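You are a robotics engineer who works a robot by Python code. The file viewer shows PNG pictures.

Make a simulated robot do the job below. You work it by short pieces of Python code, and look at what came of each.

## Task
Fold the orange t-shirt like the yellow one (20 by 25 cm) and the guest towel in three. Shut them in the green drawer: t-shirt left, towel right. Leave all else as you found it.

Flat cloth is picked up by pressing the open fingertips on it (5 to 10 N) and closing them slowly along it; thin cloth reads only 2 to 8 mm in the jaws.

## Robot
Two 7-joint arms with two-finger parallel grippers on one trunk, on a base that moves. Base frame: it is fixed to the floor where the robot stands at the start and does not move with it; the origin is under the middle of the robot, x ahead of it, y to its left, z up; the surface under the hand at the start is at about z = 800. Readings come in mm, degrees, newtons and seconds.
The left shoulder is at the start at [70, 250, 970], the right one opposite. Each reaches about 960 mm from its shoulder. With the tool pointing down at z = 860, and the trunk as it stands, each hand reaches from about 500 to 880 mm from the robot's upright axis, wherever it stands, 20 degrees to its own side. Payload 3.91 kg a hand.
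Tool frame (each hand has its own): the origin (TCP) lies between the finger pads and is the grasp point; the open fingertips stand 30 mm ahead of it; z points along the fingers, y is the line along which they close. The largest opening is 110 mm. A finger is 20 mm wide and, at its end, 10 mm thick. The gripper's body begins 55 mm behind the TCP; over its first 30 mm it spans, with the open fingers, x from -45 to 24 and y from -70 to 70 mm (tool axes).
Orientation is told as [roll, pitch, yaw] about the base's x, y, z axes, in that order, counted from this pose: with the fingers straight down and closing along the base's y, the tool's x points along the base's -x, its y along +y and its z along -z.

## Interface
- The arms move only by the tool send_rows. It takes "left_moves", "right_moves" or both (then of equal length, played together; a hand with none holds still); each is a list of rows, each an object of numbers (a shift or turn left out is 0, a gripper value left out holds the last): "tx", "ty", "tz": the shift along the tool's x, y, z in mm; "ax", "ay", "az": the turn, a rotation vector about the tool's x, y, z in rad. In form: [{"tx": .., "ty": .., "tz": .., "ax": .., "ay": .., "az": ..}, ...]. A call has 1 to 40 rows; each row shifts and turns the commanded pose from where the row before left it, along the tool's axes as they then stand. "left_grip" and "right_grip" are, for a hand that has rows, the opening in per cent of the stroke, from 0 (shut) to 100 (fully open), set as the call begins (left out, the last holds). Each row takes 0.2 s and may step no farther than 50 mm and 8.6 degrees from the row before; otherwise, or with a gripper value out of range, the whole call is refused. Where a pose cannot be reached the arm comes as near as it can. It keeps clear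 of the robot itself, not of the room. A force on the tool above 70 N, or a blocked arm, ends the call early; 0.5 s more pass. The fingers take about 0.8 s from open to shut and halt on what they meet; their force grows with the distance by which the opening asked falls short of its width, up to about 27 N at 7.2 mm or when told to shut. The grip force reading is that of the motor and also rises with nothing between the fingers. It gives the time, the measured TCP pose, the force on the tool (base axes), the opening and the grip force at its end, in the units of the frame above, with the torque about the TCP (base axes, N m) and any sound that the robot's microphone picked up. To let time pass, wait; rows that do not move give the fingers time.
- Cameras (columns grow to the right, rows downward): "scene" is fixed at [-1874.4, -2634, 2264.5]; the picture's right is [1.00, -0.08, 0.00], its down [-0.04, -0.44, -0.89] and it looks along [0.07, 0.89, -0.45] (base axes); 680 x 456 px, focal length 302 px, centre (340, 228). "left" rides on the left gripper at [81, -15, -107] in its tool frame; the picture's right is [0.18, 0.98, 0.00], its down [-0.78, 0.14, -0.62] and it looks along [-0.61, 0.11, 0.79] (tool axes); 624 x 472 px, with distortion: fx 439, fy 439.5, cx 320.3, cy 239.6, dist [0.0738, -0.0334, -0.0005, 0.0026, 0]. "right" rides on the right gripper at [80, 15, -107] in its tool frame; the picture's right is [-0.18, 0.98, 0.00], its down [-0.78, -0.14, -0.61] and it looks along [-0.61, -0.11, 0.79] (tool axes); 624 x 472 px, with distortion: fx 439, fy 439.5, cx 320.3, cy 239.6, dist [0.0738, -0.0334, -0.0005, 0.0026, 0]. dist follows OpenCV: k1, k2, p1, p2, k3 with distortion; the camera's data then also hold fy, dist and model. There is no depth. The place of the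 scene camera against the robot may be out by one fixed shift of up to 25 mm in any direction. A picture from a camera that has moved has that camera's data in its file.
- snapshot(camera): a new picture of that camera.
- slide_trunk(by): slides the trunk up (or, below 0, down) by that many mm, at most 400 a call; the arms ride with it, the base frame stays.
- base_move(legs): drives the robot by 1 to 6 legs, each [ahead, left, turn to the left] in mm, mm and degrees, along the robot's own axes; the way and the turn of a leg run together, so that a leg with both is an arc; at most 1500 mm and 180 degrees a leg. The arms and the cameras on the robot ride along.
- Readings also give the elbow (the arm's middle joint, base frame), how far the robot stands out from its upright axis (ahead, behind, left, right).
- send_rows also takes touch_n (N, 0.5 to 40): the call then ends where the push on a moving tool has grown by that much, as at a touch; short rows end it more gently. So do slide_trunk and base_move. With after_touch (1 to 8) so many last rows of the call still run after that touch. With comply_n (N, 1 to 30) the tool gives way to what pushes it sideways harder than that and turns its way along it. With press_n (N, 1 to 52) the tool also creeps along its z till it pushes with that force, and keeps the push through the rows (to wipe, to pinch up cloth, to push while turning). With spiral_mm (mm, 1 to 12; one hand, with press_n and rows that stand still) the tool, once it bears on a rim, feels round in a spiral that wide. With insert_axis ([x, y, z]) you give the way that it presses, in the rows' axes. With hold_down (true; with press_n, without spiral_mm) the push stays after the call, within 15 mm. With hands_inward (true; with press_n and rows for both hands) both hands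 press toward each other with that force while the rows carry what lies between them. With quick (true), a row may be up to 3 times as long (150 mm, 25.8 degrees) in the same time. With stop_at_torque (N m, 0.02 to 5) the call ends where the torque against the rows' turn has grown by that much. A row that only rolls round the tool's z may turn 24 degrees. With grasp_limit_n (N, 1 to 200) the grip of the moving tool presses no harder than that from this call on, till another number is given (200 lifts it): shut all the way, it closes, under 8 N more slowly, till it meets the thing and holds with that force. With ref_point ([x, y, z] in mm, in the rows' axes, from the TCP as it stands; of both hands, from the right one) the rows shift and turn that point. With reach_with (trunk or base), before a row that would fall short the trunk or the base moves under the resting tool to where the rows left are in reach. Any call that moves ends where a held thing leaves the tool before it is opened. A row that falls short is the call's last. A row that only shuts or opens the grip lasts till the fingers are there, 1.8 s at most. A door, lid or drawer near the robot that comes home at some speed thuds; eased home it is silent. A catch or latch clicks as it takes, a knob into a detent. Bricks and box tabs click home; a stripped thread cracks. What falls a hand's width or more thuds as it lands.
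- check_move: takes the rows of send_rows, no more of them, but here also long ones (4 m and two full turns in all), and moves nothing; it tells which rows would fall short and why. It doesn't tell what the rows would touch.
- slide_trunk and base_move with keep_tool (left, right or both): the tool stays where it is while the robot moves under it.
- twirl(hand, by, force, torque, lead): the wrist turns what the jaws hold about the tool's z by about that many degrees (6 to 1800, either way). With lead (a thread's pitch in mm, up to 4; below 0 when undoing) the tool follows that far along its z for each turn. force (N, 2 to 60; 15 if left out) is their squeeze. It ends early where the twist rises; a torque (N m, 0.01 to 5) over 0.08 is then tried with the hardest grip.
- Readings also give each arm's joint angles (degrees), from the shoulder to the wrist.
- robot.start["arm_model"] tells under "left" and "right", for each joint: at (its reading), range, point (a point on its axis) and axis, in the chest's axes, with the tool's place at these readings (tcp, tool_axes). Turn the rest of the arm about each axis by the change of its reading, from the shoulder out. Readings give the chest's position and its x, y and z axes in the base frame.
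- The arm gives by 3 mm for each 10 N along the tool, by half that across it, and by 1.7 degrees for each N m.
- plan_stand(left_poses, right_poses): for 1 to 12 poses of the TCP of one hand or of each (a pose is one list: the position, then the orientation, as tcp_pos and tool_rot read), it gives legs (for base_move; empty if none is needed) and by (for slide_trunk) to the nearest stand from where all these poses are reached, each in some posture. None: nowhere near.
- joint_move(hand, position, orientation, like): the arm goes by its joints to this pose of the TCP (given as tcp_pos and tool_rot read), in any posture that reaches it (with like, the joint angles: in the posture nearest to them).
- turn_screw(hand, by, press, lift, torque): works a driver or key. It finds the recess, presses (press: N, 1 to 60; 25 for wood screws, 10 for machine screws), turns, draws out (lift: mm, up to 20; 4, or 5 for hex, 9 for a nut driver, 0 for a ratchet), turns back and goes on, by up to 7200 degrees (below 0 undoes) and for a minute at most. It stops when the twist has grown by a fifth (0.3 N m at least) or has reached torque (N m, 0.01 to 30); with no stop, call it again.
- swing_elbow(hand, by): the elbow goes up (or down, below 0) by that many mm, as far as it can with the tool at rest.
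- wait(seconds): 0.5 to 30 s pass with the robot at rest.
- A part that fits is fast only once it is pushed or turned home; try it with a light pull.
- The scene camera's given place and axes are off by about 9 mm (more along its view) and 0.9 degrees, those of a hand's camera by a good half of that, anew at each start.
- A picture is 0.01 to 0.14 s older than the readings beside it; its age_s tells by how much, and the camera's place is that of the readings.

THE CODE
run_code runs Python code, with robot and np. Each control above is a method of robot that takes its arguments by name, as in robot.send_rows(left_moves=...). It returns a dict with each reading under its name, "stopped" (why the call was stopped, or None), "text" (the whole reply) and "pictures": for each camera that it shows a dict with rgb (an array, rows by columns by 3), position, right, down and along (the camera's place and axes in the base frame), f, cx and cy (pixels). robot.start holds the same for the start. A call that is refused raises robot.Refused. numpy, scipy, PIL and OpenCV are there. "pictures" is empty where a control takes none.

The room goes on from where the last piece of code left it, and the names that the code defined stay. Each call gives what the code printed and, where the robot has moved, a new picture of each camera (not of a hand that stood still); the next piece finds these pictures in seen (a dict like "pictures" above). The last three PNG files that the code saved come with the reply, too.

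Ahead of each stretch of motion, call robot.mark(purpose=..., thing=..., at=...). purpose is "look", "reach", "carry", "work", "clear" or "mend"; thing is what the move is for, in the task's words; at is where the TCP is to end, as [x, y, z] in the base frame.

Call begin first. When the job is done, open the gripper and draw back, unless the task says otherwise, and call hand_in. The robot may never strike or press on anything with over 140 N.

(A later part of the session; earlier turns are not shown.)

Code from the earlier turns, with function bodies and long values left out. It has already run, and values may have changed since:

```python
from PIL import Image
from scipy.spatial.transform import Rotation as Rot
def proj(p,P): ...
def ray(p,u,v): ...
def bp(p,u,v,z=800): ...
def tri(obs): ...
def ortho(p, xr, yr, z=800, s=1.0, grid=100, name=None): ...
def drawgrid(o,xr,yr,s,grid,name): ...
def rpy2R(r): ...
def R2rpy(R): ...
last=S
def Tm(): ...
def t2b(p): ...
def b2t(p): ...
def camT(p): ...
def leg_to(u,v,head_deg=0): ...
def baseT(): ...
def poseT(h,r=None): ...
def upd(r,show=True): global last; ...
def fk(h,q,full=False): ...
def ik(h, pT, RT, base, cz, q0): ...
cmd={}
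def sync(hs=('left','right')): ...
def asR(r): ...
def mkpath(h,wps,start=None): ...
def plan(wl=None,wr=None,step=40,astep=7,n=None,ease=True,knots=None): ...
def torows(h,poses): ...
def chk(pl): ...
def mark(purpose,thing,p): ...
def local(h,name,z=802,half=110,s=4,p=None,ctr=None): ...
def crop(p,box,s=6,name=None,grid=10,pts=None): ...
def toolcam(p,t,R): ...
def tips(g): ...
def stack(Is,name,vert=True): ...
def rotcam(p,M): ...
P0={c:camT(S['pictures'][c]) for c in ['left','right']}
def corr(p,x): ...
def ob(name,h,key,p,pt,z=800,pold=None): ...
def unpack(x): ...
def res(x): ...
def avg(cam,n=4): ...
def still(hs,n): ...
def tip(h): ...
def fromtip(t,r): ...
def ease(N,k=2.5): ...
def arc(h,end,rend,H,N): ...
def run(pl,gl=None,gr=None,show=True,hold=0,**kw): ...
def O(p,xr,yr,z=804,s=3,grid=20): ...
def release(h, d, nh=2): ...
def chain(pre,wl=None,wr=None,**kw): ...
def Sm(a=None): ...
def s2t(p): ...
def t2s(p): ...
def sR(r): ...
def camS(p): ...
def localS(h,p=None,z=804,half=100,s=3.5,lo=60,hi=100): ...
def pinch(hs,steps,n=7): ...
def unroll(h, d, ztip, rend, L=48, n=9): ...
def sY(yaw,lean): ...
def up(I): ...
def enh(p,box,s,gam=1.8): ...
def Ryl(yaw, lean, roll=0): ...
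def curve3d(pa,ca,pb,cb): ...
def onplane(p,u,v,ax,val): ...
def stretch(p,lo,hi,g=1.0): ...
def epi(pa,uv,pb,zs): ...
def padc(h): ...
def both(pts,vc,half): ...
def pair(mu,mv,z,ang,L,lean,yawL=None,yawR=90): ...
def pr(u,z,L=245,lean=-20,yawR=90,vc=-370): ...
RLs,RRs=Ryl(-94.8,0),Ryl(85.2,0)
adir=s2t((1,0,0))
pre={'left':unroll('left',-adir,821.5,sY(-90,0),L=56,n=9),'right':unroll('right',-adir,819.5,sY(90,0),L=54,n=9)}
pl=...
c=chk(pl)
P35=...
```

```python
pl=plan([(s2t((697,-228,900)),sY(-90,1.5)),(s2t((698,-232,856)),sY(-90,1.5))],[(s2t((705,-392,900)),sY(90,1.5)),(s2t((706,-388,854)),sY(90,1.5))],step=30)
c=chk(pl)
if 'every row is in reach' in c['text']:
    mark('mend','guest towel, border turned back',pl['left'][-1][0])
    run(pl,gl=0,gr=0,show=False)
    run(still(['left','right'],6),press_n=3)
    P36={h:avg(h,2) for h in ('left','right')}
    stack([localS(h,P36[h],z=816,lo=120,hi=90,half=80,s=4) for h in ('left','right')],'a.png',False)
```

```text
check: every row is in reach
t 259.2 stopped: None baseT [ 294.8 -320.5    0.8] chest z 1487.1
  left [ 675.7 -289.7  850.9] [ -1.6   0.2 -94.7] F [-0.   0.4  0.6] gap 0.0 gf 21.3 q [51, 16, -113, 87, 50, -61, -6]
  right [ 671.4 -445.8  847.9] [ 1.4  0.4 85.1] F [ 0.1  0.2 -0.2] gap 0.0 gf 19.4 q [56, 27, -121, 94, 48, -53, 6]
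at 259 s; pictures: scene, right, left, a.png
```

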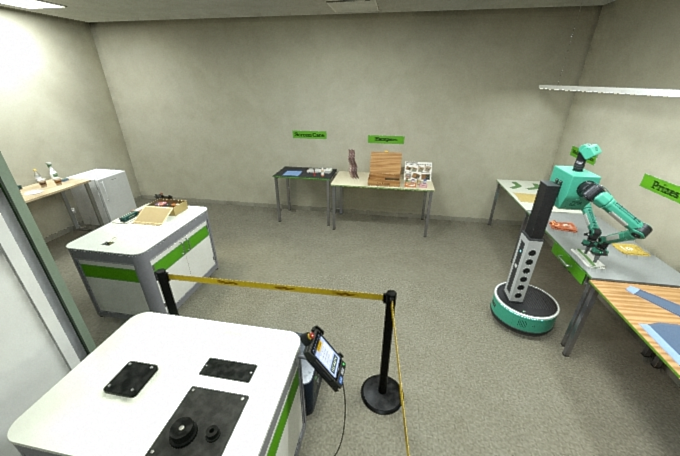

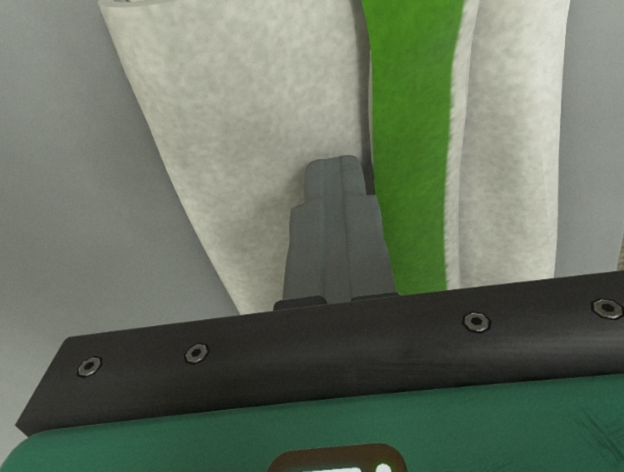

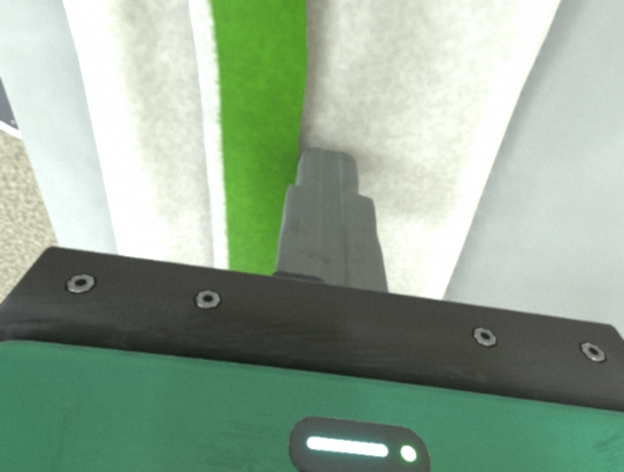

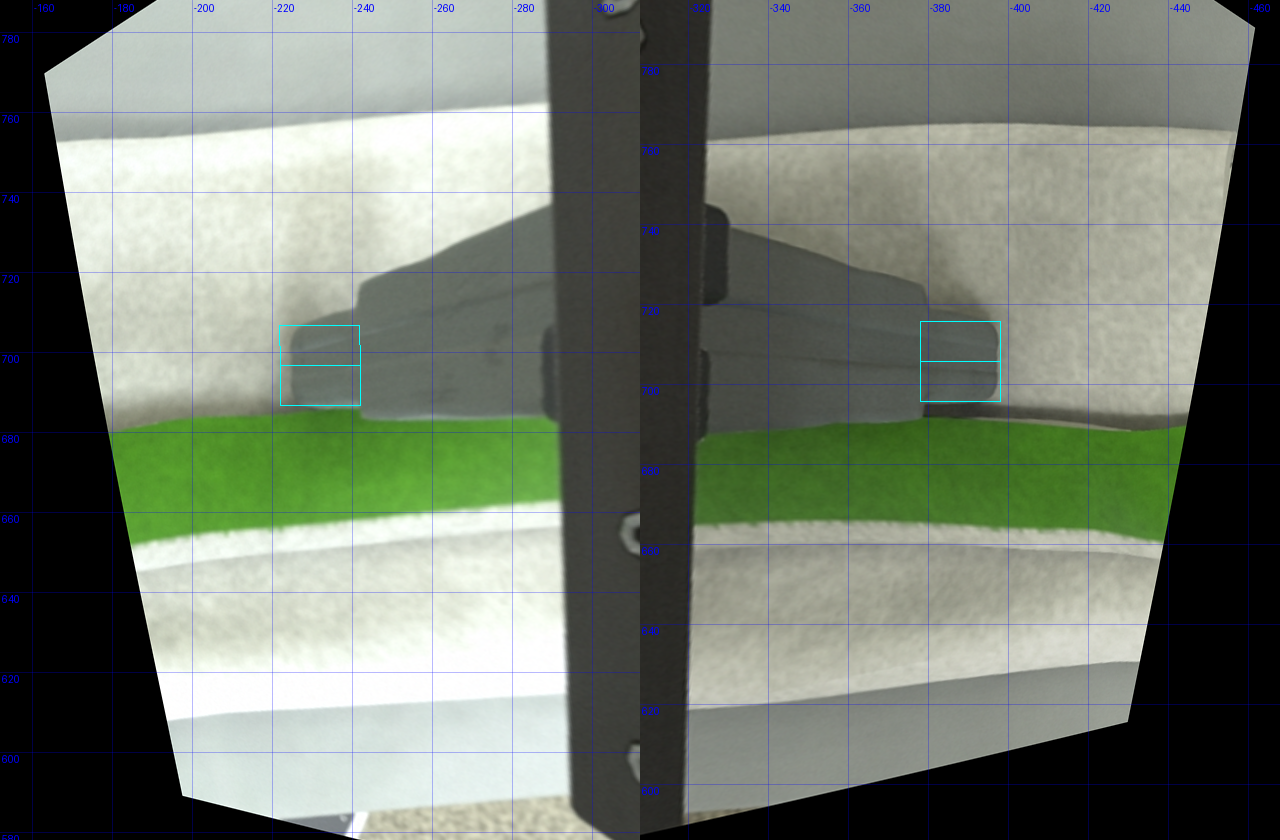

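```python
r=run(still(['left','right'],7),press_n=3)
if min(r['left_contact_force'][2],r['right_contact_force'][2])<1.5: r=run(still(['left','right'],5),press_n=3)
r=run(still(['left','right'],3),gl=38,gr=36,press_n=3)
P37={h:avg(h,2) for h in ('left','right')}
stack([localS(h,P37[h],z=816,lo=120,hi=110,half=80,s=3.6) for h in ('left','right')],'a.png',False)
```

```text
t 261.1 stopped: None baseT [ 294.8 -320.5    0.8] chest z 1487.1
  left [ 675.6 -289.8  847.4] [ -1.6   0.3 -94.7] F [0.  0.7 1.6] gap 0.0 gf 20.9 q [51, 15, -113, 86, 50, -60, -6]
  right [ 671.  -445.6  841.7] [ 1.4  0.4 85.1] F [-0.6  0.3  1. ] gap 0.0 gf 19.0 q [55, 27, -121, 93, 48, -53, 6]
t 262.5 stopped: None baseT [ 294.8 -320.5    0.8] chest z 1487.1
  left [ 675.2 -289.4  847.2] [ -1.6   0.2 -94.7] F [ 0.6 -0.2  1.4] gap 0.0 gf 21.6 q [51, 15, -113, 86, 50, -60, -6]
  right [ 671.1 -445.7  840.7] [ 1.4  0.4 85.1] F [0.3 0.6 2. ] gap 0.0 gf 19.0 q [55, 27, -121, 93, 48, -52, 6]
t 263.7 stopped: None baseT [ 294.8 -320.5    0.8] chest z 1487.1
  left [ 675.  -289.4  846.7] [ -1.7   0.2 -94.6] F [ 0.4 -0.4  2. ] gap 41.3 gf 0.0 q [51, 15, -113, 86, 50, -60, -6]
  right [ 670.6 -446.2  840.8] [ 1.5  0.3 85.1] F [-0.9  0.6  3.3] gap 39.4 gf 0.0 q [55, 27, -121, 93, 48, -52, 6]
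at 264 s; pictures: scene, right, left, a.png
```

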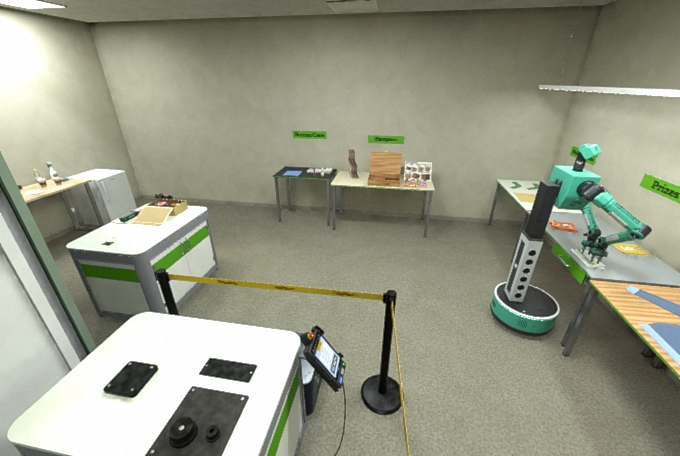

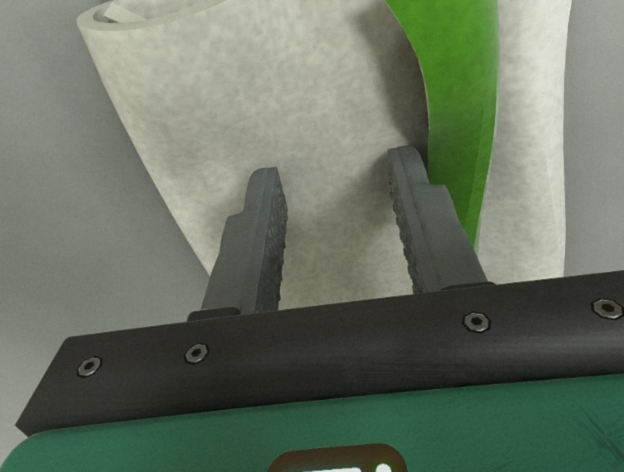

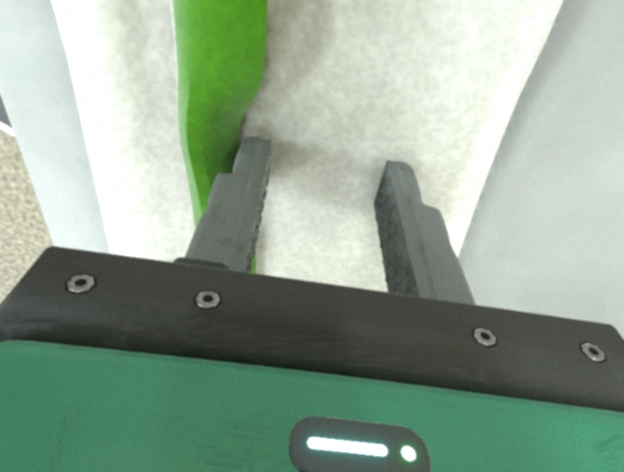

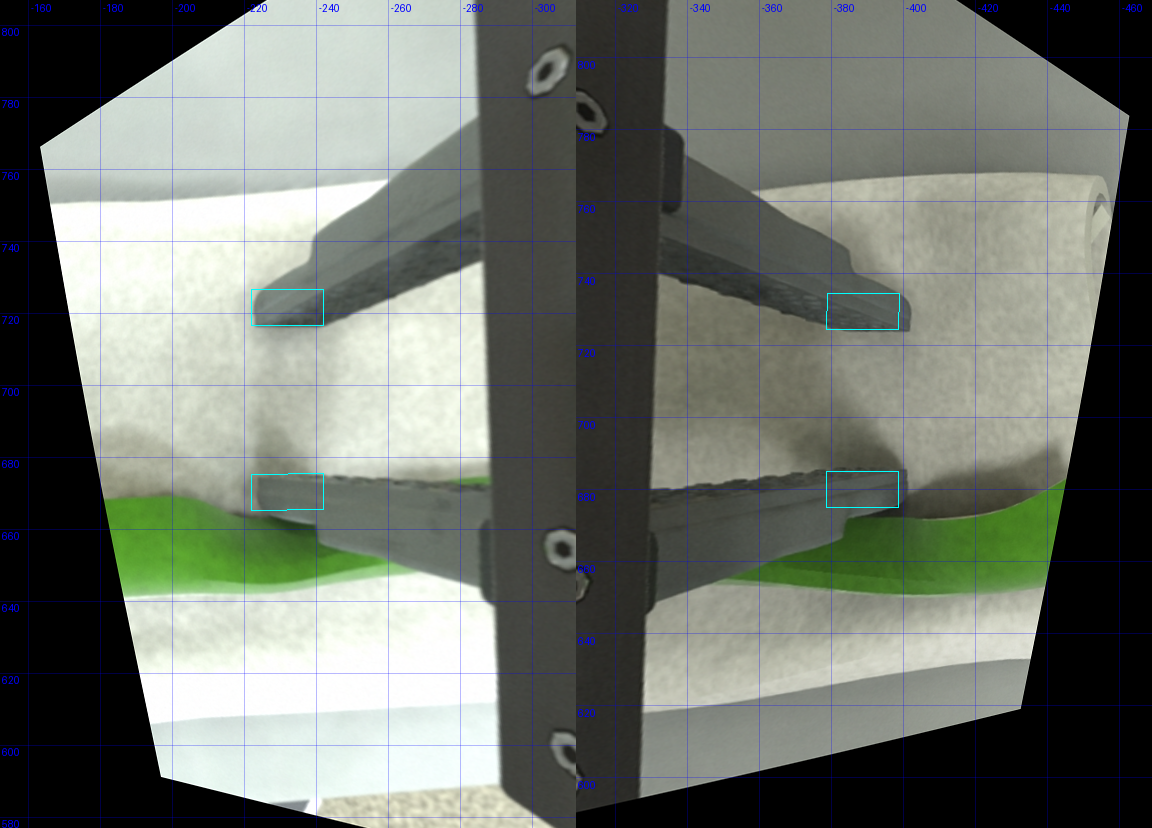

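```python
r=run(still(['left','right'],4),gl=88,gr=88,press_n=3)
P38={h:avg(h,2) for h in ('left','right')}
stack([localS(h,P38[h],z=816,lo=120,hi=110,half=80,s=3.6) for h in ('left','right')],'a.png',False)
```

```text
t 265.4 stopped: None baseT [ 294.8 -320.5    0.8] chest z 1487.1
  left [ 675.6 -289.9  845. ] [ -1.9   0.1 -94.5] F [ 0.9 -0.2  2.4] gap 96.1 gf 0.1 q [51, 15, -113, 86, 50, -60, -6]
  right [ 671.  -445.5  841.5] [ 1.2  0.  85.1] F [-0.2  1.   3.2] gap 95.9 gf 0.0 q [55, 27, -121, 93, 48, -52, 6]
at 265 s; pictures: scene, right, left, a.png
```

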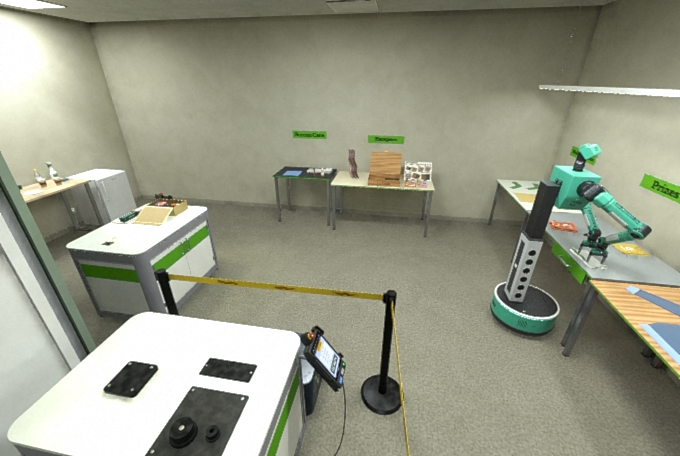

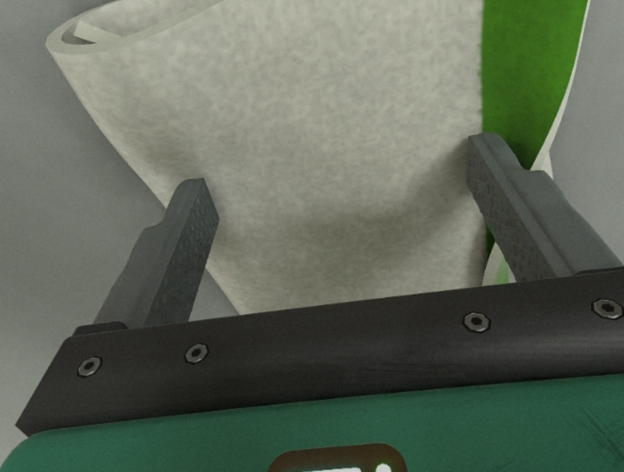

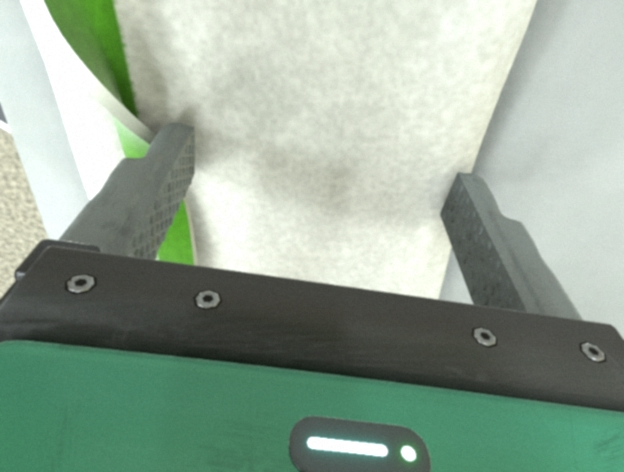

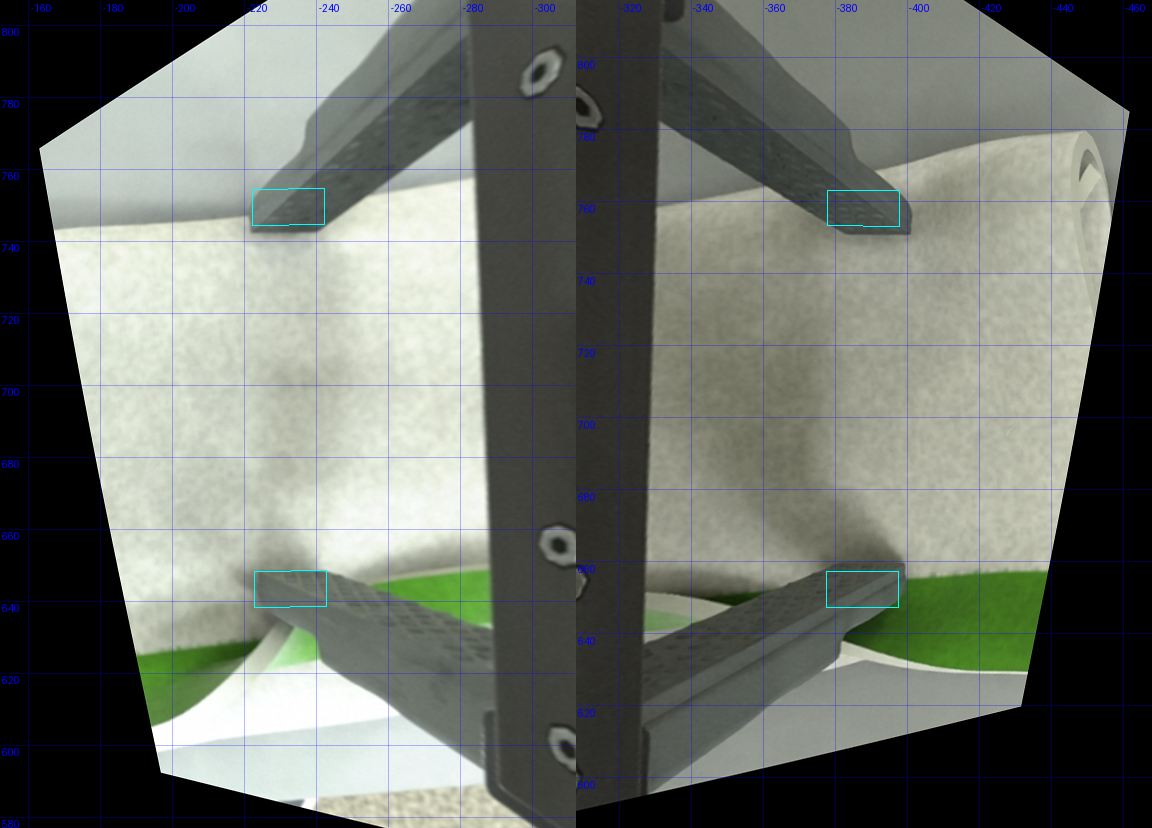

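```python
sync()
pre={h:[(cmd[h][0]+[0,0,dz]-da*adir,cmd[h][1]) for dz,da in [(3,1),(5,8),(7,18),(11,28),(25,34),(50,34)]] for h in ('left','right')}
pl=chain(pre,[(s2t((680,-190,975)),sY(-90,0))],[(s2t((690,-430,975)),sY(90,0))],step=30)
run(pl); sync()
P39={h:avg(h,3) for h in ('left','right')}
stack([O(camS(stretch(P39[h],*k)),(570,830),(-490,-120),z=816,s=2.1) for h,k in (('left',(100,255,1.6)),('right',(60,220,1.3)))],'a.png',False)
```

```text
t 267.9 stopped: None baseT [ 294.8 -320.5    0.8] chest z 1488.1
  left [ 661.3 -245.6  974.4] [  0.1   0.  -95.2] F [0.1 0.7 0.4] gap 96.4 gf 0.2 q [60, 27, -111, 111, 50, -71, 0]
  right [ 652.6 -486.1  973.7] [ 0.3 -0.1 85.3] F [ 0.4  0.2 -0.1] gap 96.4 gf 0.2 q [65, 40, -120, 117, 48, -62, 9]
at 268 s; pictures: scene, right, left, a.png
```

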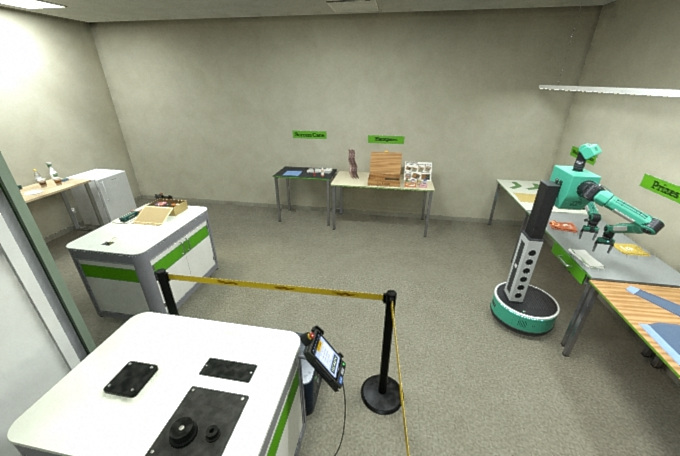

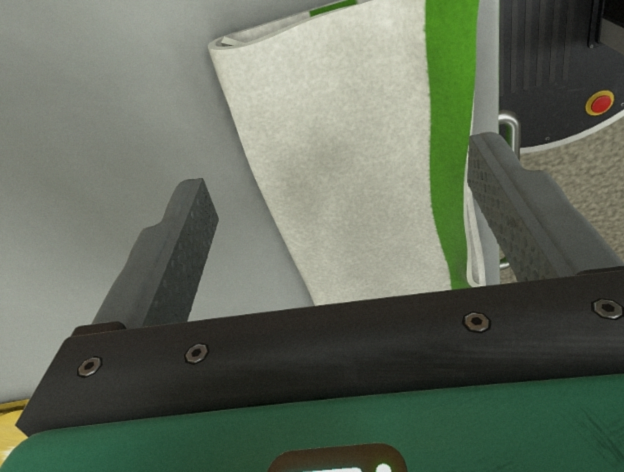

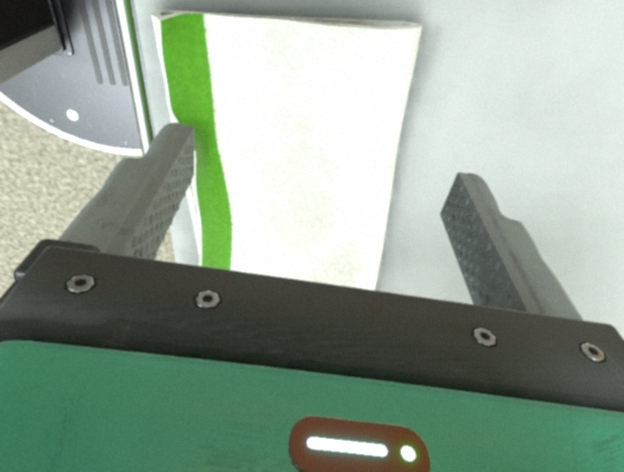

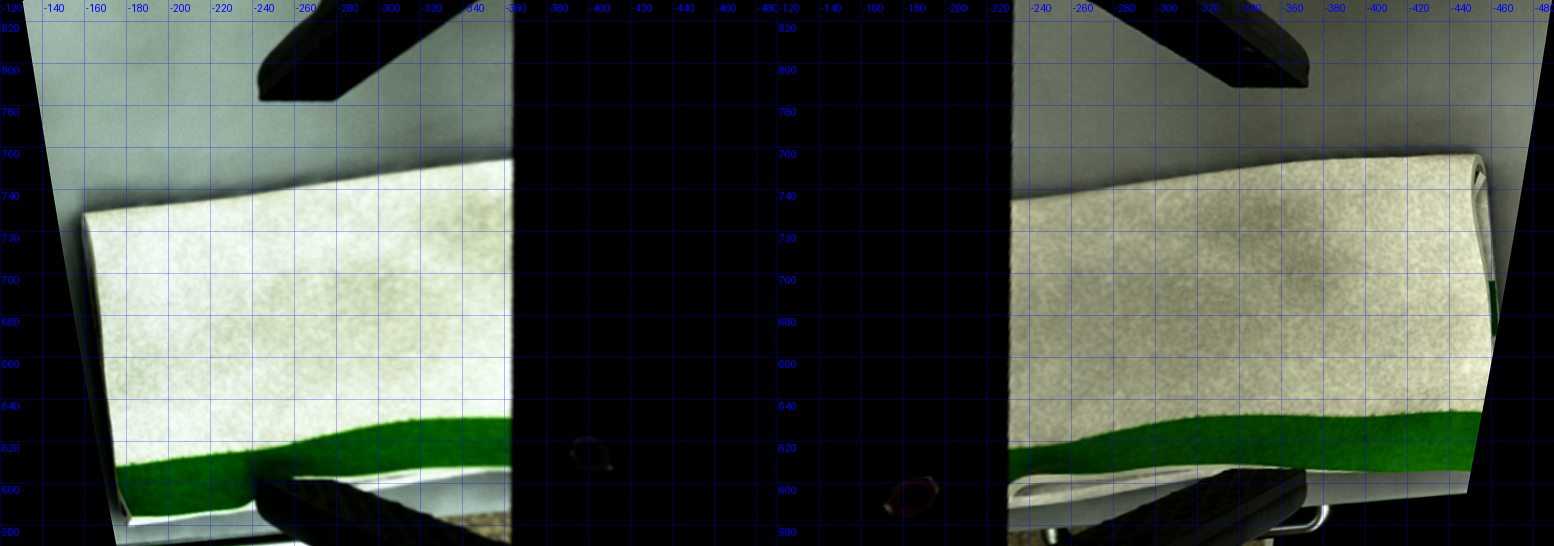

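```python
stack([crop(P0['right'],(280,0,610,130),4,grid=20),crop(P35['right'],(440,120,520,280),4,grid=20),crop(P35['left'],(120,0,200,200),3,grid=20)],'a.png',False)
for n,o in dict(rightcorner=[(P0['right'],318,21),(P35['right'],487,146),(P35['left'],174,183)],leftcorner=[(P0['right'],577,44),(P35['right'],491,260),(P35['left'],148,7)]).items():
    X,e=tri(o);print(n,X.round(1),e)
for z in (700,720,740): print(z,[bp(P0['right'],*uv,z).round() for uv in [(305,82),(560,105),(318,21),(577,44),(450,32)]])
print('front',[onplane(P0['right'],*uv,0,545).round() for uv in [(47,28),(0,52),(300,55),(623,86),(305,82),(560,105)]])
print('frontL',[onplane(P0['left'],*uv,0,545).round() for uv in [(217,152),(193,218),(0,60)]])
print('edge',[bp(P0['right'],*uv,800).round() for uv in [(0,92),(623,147)]],[bp(P35['right'],*uv,800).round() for uv in [(464,0),(477,280)]])
```

```text
rightcorner [ 514.5 -371.1  726.6] [array([-6.9,  5.2]), array([0.6, 0.7]), array([-2.5, -3.2])]
leftcorner [ 512.3 -202.3  720.6] [array([-0.6,  1.5]), array([ 0.5, -0.4]), array([-0.2, -0.5])]
700 [array([ 557., -372.,  700.]), array([ 557., -183.,  700.]), array([ 517., -367.,  700.]), array([ 516., -191.,  700.]), array([ 515., -278.,  700.])]
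720 [array([ 550., -372.,  720.]), array([ 550., -195.,  720.]), array([ 513., -367.,  720.]), array([ 512., -202.,  720.]), array([ 511., -284.,  720.])]
740 [array([ 544., -372.,  740.]), array([ 544., -207.,  740.]), array([ 508., -367.,  740.]), array([ 508., -213.,  740.]), array([ 507., -290.,  740.])]
front [array([ 545., -553.,  684.]), array([ 545., -552.,  743.]), array([ 545., -377.,  678.]), array([ 545., -133.,  682.]), array([ 545., -372.,  736.]), array([ 545., -205.,  736.])]
frontL [array([545.,   7., 674.]), array([545.,  10., 773.]), array([ 545., -162.,  675.])]
edge [array([ 545., -522.,  800.]), array([ 543., -199.,  800.])] [array([ 549., -535.,  800.]), array([ 550., -254.,  800.])]
at 268 s; pictures: a.png
```

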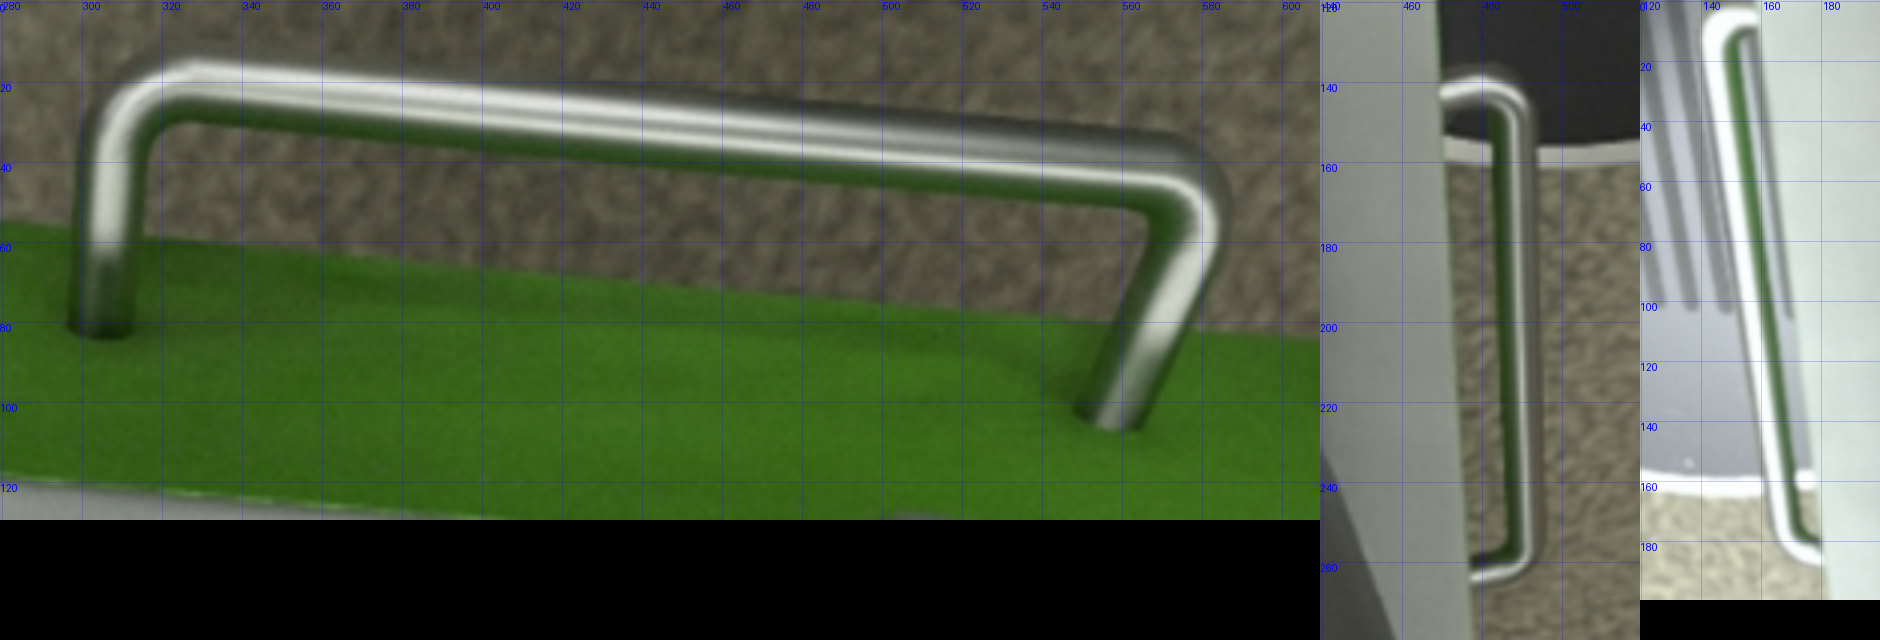

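```python
def RH(lean,yaw=90): return Rot.from_euler('y',-lean,degrees=True).as_matrix()@rpy2R((0,0,yaw))
for B_,cz,ln in [((-150,-60,0),1150,65),((-200,-60,0),1150,65),((-200,-60,0),1200,65),((-200,-100,0),1150,70)]:
    q=np.array(last['right_joint angles'],float);print(B_,cz,ln)
    for u,z in [(400,780),(503,725),(330,725),(130,725),(60,760)]:
        q,e,m,el=ik('right',(u,-286,z),RH(ln),B_,cz,q);print('  ',u,q.round(),round(e,1),round(m),el.round())
```

```text
(-150, -60, 0) 1150 65
   400 [  69.   50. -117.  119.  -17.  -72.   23.] 0.0 25 [ 167. -602. 1045.]
   503 [  68.   41. -115.   98.  -16.  -59.   27.] 0.0 32 [ 204. -558. 1025.]
   330 [  59.   49. -120.  120.  -28.  -79.   28.] 0.0 24 [ 149. -599. 1003.]
   130 [  34.   53. -122.  132.  -54.  -97.   23.] 0.0 12 [  50. -619.  937.]
   60 [  15.   58. -113.  138.  -68.  -97.   15.] 0.0 6 [ -31. -636.  927.]
(-200, -60, 0) 1150 65
   400 [  70.   47. -115.  113.  -14.  -67.   23.] 0.0 31 [ 132. -591. 1049.]
   503 [  68.   38. -113.   89.  -13.  -53.   26.] 0.0 34 [ 168. -539. 1024.]
   330 [  62.   48. -117.  115.  -24.  -73.   27.] 0.0 29 [ 111. -592. 1009.]
   130 [  46.   51. -127.  131.  -45.  -95.   27.] 0.0 13 [  47. -610.  960.]
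   60 [  29.   56. -118.  138.  -58.  -97.   18.] 0.0 6 [ -28. -632.  940.]
(-200, -60, 0) 1200 65
   400 [  67.   44. -117.  106.  -18.  -66.   28.] 0.0 30 [ 139. -575. 1076.]
   503 [  65.   34. -115.   82.  -18.  -52.   33.] 0.0 32 [ 172. -518. 1049.]
   330 [  58.   44. -119.  107.  -28.  -72.   32.] 0.0 28 [ 117. -574. 1036.]
   130 [  43.   48. -127.  123.  -45.  -94.   32.] 0.0 20 [  50. -594.  988.]
   60 [  29.   53. -121.  130.  -57.  -97.   24.] 0.0 14 [ -16. -617.  974.]
(-200, -100, 0) 1150 70
   400 [  70.   41. -117.  111.  -18.  -74.   26.] 0.0 30 [ 160. -597. 1038.]
   503 [  68.   32. -116.   88.  -17.  -60.   31.] 0.0 31 [ 187. -548. 1015.]
   330 [  62.   41. -120.  112.  -27.  -81.   30.] 0.0 27 [ 140. -595.  994.]
   130 [  36.   46. -117.  128.  -51.  -97.   20.] 0.0 16 [  30. -626.  913.]
   60 [  18.   50. -107.  135.  -65.  -97.   11.] 0.0 9 [ -56. -644.  893.]
at 268 s; pictures: none, as the robot has not moved
```

```python
mark('reach','green drawer, handle',[503,-286,725])
upd(robot.base_move(legs=[leg_to(-190,-70,0)]))
upd(robot.slide_trunk(by=-285,keep_tool='both'));sync()
RD=RH(65)
pl=plan([((330,80,1150),Ryl(-90,5))],[((290,-280,850),RH(35)),((440,-286,754),RD)],step=32)
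c=chk(pl)
if 'every row is in reach' in c['text']:
    run(pl,gl=100,gr=32); sync()
    P40={h:avg(h,3) for h in ('left','right')}
    crop(P40['right'],(150,0,500,310),3,'a.png',grid=20,pts=proj(P40['right'],np.array([[512,v,722] for v in (-375,-330,-286,-240,-197)])))
```

```text
t 271.7 stopped: None baseT [-1.845e+02 -6.290e+01  1.000e-01] chest z 1488.2
  left [181.5   2.8 974.6] [  0.1   0.1 -96.1] F [0.3 0.8 0.1] gap 96.4 gf 0.0 q [60, 27, -111, 111, 50, -71, 0]
  right [ 168.4 -237.8  973.6] [ 0.3 -0.1 84.3] F [ 0.2  0.1 -0.2] gap 96.4 gf 0.0 q [65, 40, -120, 117, 48, -62, 9]
t 276.6 stopped: None baseT [-1.845e+02 -6.290e+01  1.000e-01] chest z 1202.1
  left [180.8   2.9 975.2] [  0.1   0.2 -96.4] F [0.2 0.6 0.4] gap 96.4 gf 0.0 q [84, 30, -91, 133, 83, -90, 7]
  right [ 168.3 -237.8  974.8] [ 0.3 -0.2 84.1] F [ 0.4  0.  -0.6] gap 96.4 gf 0.0 q [95, 49, -103, 142, 85, -81, 9]
check: every row is in reach
t 279.8 stopped: None baseT [-1.845e+02 -6.290e+01  1.000e-01] chest z 1203.0
  left [ 330.2   81.2 1149.5] [ -0.2  -4.9 -89.7] F [0.2 0.4 0. ] gap 109.9 gf 0.0 q [97, 41, -77, 111, 103, -100, -17]
  right [ 440.1 -285.7  752.8] [-64.8   0.3  90.5] F [ 0.8 -0.3 -2.7] gap 35.1 gf 0.2 q [64, 41, -115, 99, -20, -62, 28]
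at 280 s; pictures: scene, right, left, a.png
```

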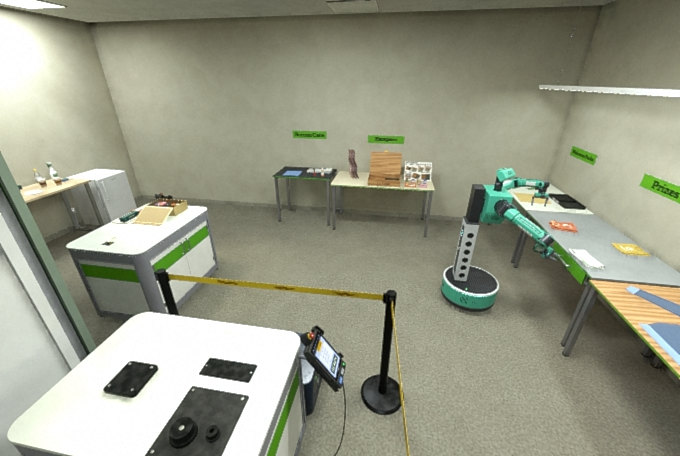

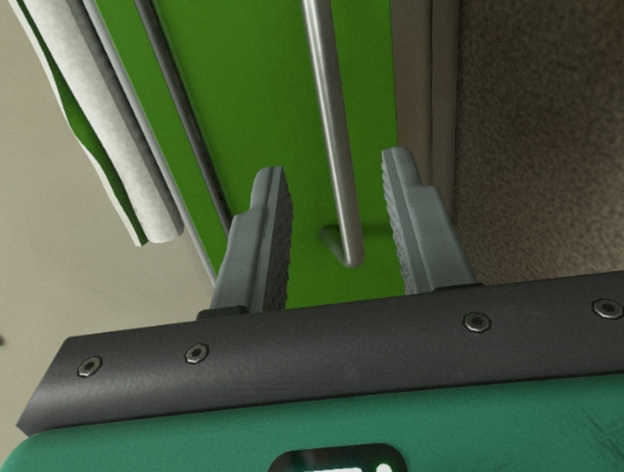

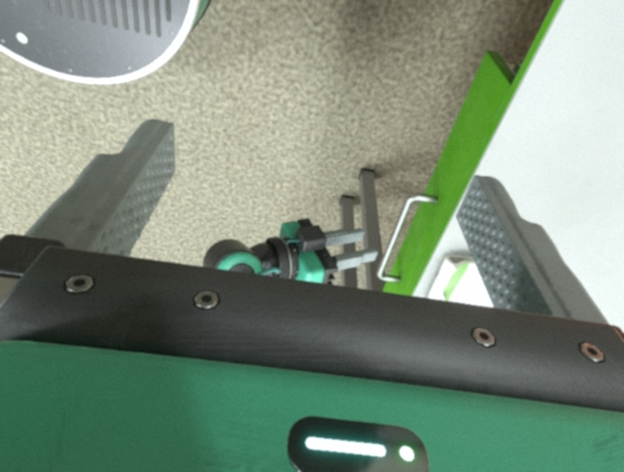

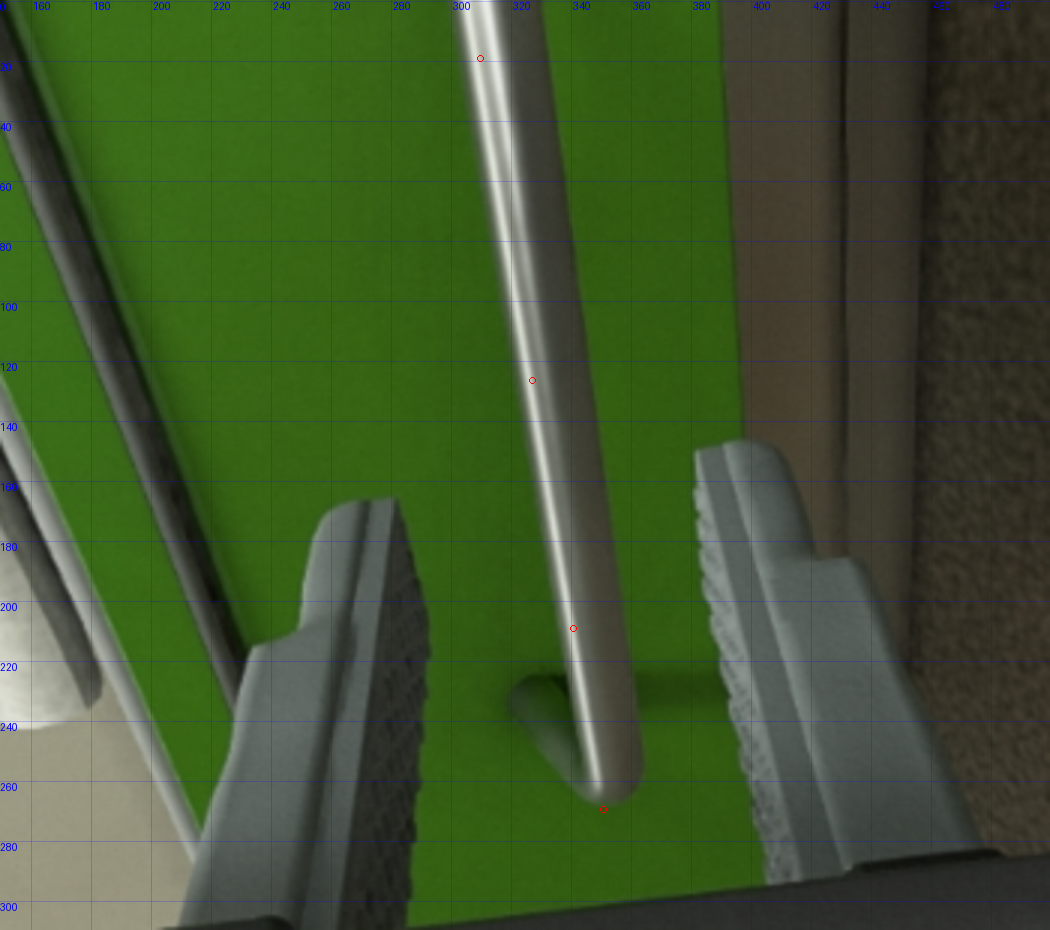

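```python
X,e=tri([(P40['right'],354,258),(P40['left'],411,199.5),(P0['right'],577,44)]);print(X.round(1),e)
bar=np.array([511.5,-286,720.])
run(plan(None,[(bar-7*RD[:,2],RD)],step=18),show=False)
r=run(still(['right'],5),gr=0);sync(['right'])
if 7<r['right_finger_gap']<15:
    p0,R_=cmd['right']
    mark('work','green drawer, pull open',p0+[-330,0,0])
    pl={'right':[(p0+[-d,0,0],R_) for d in (4,10,20,34,50,70)]}
    r=run(pl,comply_n=8,hold=0)
```

```text
[ 509.7 -206.   722. ] [array([-3.4,  2. ]), array([ 0.8, -0.9]), array([-3.4, -2.8])]
t 282.8 stopped: None baseT [-1.845e+02 -6.290e+01  1.000e-01] chest z 1202.9
  left [ 330.8   80.9 1149. ] [ -0.2  -4.9 -89.7] F [ 0.5  0.4 -0.2] gap 109.9 gf 0.0 q [97, 41, -77, 111, 103, -100, -17]
  right [ 504.2 -285.8  721.7] [-64.9   0.3  89.8] F [-1.4  0.1 -3. ] gap 11.9 gf 27.1 q [63, 35, -113, 85, -19, -54, 30]
t 284.5 stopped: None baseT [-1.845e+02 -6.290e+01  1.000e-01] chest z 1202.9
  left [ 330.6   80.8 1149.1] [ -0.2  -4.9 -89.6] F [0.2 0.4 0. ] gap 109.9 gf 0.0 q [97, 41, -77, 111, 103, -100, -17]
  right [ 435.7 -285.8  722. ] [-65.1   0.3  89.7] F [ 1.6 -0.2 -2.6] gap 11.9 gf 27.2 q [59, 40, -113, 95, -23, -62, 30]
at 284 s; pictures: scene, right
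```

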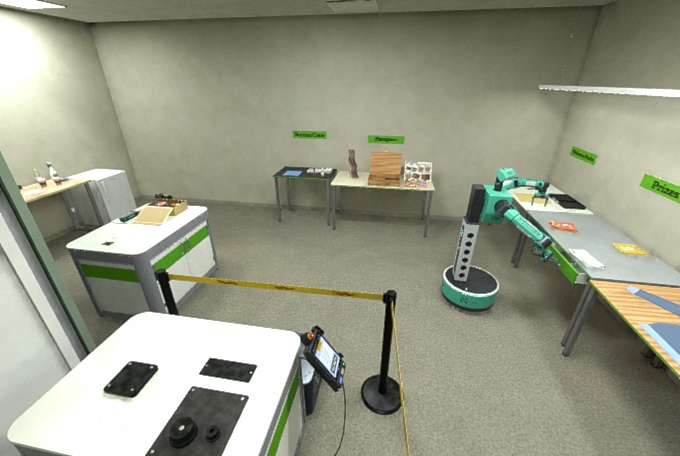

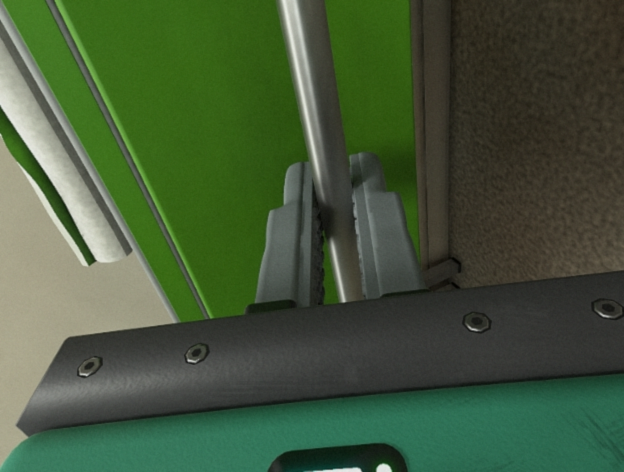

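```python
p0,R_=cmd['right']
r=run({'right':[(p0+[-d,0,0],R_) for d in (14,34,56,78,100,120,138,150)]},comply_n=8)
if not r['stopped']:
    p0,R_=cmd['right']
    r=run({'right':[(p0+[-d,0,0],R_) for d in np.arange(10,161,10)]},comply_n=8,touch_n=10)
P41={h:avg(h,3) for h in ('left','scene')}
Image.fromarray(P41['left']['rgb']).save('a.png')
Image.fromarray(P41['scene']['rgb'][220:310,510:650]).resize((140*8,90*8),Image.LANCZOS).save('b.png')
```

```text
t 286.6 stopped: None baseT [-1.845e+02 -6.290e+01  1.000e-01] chest z 1202.9
  left [ 330.7   80.6 1149.2] [ -0.2  -4.9 -89.6] F [0.  0.3 0.1] gap 109.9 gf 0.0 q [97, 41, -77, 111, 103, -100, -17]
  right [ 285.4 -286.2  722.8] [-65.2   0.3  89.8] F [ 2.8 -3.3 -2.9] gap 11.9 gf 26.4 q [49, 47, -114, 113, -34, -78, 28]
t 293.4 stopped: None baseT [-1.845e+02 -6.290e+01  1.000e-01] chest z 1202.8
  left [ 330.5   80.5 1149.3] [ -0.2  -4.9 -89.6] F [-0.   0.5  0. ] gap 109.9 gf 0.1 q [97, 41, -77, 111, 103, -100, -17]
  right [ 125.7 -287.   723.8] [-65.2   0.3  89.8] F [ 3.4 -6.1 -0.1] gap 11.9 gf 27.1 q [33, 49, -119, 123, -51, -92, 27]
at 293 s; pictures: scene, right, a.png, b.png
```

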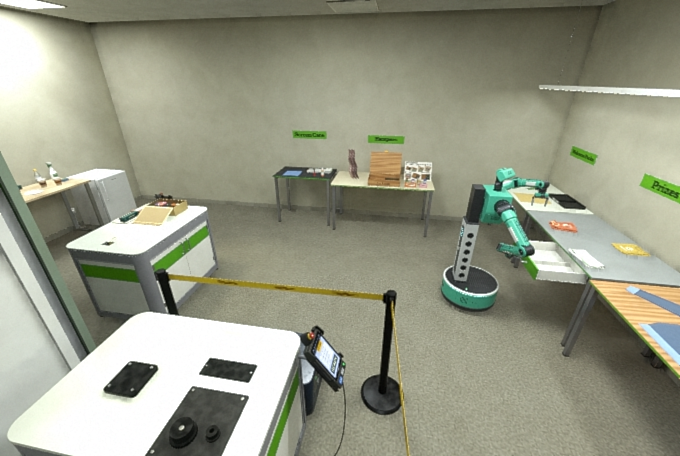

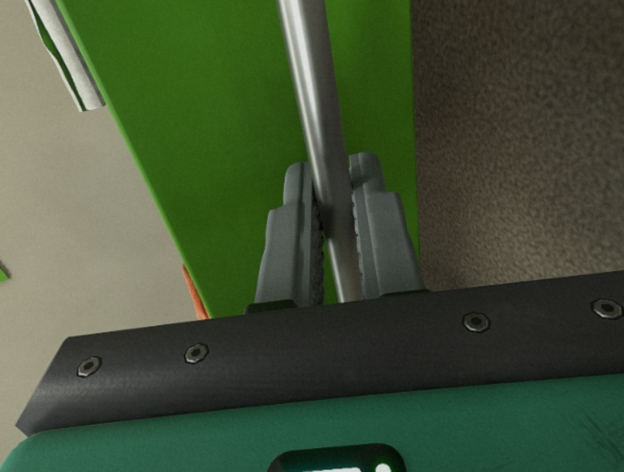

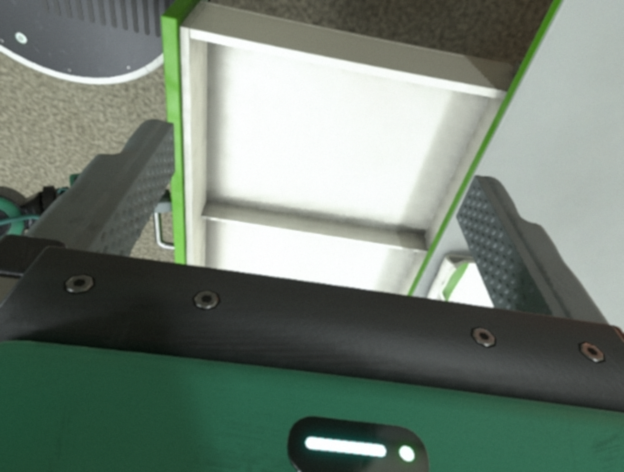

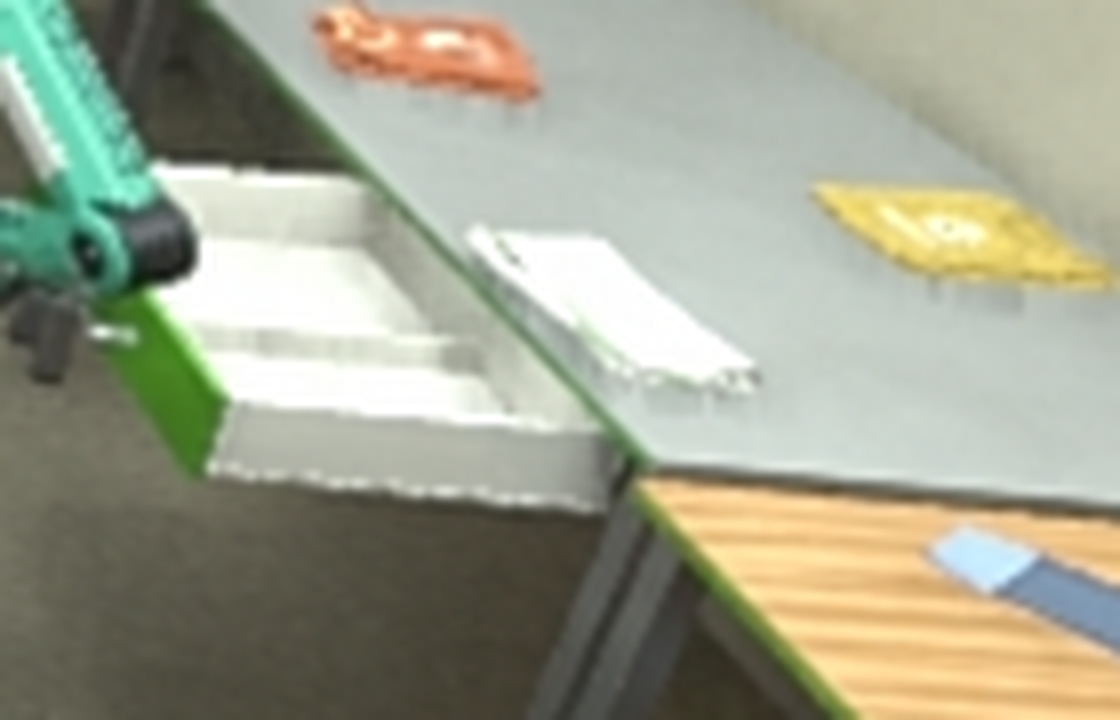

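```python
sync();p0,R_=cmd['right']
pre={'right':[(p0,R_),(p0,R_),(p0-8*R_[:,2],R_),(p0-25*R_[:,2],R_),(p0-48*R_[:,2],R_)]}
pl=chain(pre,None,[((85,-310,830),RH(45)),((230,-420,1010),RH(15)),((340,-480,1120),RH(0))],step=32)
c=chk(pl)
if 'every row is in reach' in c['text']:
    mark('clear','green drawer, handle',[340,-480,1120])
    run(pl,gr=55); sync()
    P42={h:avg(h,4) for h in ('left','right')}
    crop(stretch(P42['left'],60,255,1.6),(150,0,540,300),3,'a.png',grid=20)
    crop(stretch(P42['right'],30,255,1.0),(60,0,560,320),3,'b.png',grid=20)
```

```text
check: right hand would fall short: row 9, 10, 11, 12, 13, 14, 15, 16, 17, 18, 19, 20, 21, 22, 23, 24, 25 (row 9: joint 4 at its end (1 is at the shoulder); short by 20.0 mm and 5.0 degrees; another posture of the arm reaches the last pose; with reach_with the robot looks for a place from which the rows are in reach)
at 293 s; pictures: scene
```

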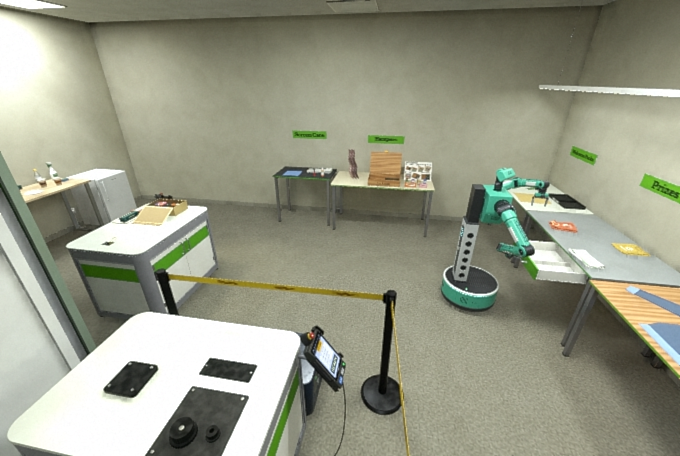

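```python
pl=chain(pre,None,[((95,-390,790),RH(40)),((175,-460,860),RH(15)),((340,-490,1120),RH(0))],step=32)
c=chk(pl)
if 'every row is in reach' in c['text']:
    mark('clear','green drawer, handle',[340,-490,1120])
    run(pl,gr=55); sync()
    P42={h:avg(h,4) for h in ('left','right')}
    crop(stretch(P42['left'],60,255,1.6),(150,0,540,300),3,'a.png',grid=20)
    crop(stretch(P42['right'],30,255,1.0),(60,0,560,320),3,'b.png',grid=20)
```

```text
check: every row is in reach
t 301.0 stopped: None baseT [-1.845e+02 -6.290e+01  1.000e-01] chest z 1203.4
  left [ 330.6   80.4 1149.3] [ -0.2  -4.9 -89.6] F [-0.2  0.6 -0.2] gap 109.9 gf 0.1 q [96, 41, -77, 111, 103, -100, -17]
  right [ 338.8 -491.  1117.4] [ 0.1 -0.5 89.8] F [-0.2  0.1 -0.3] gap 61.0 gf 0.0 q [94, 71, -79, 106, 96, -104, -54]
at 301 s; pictures: scene, right, a.png, b.png
```

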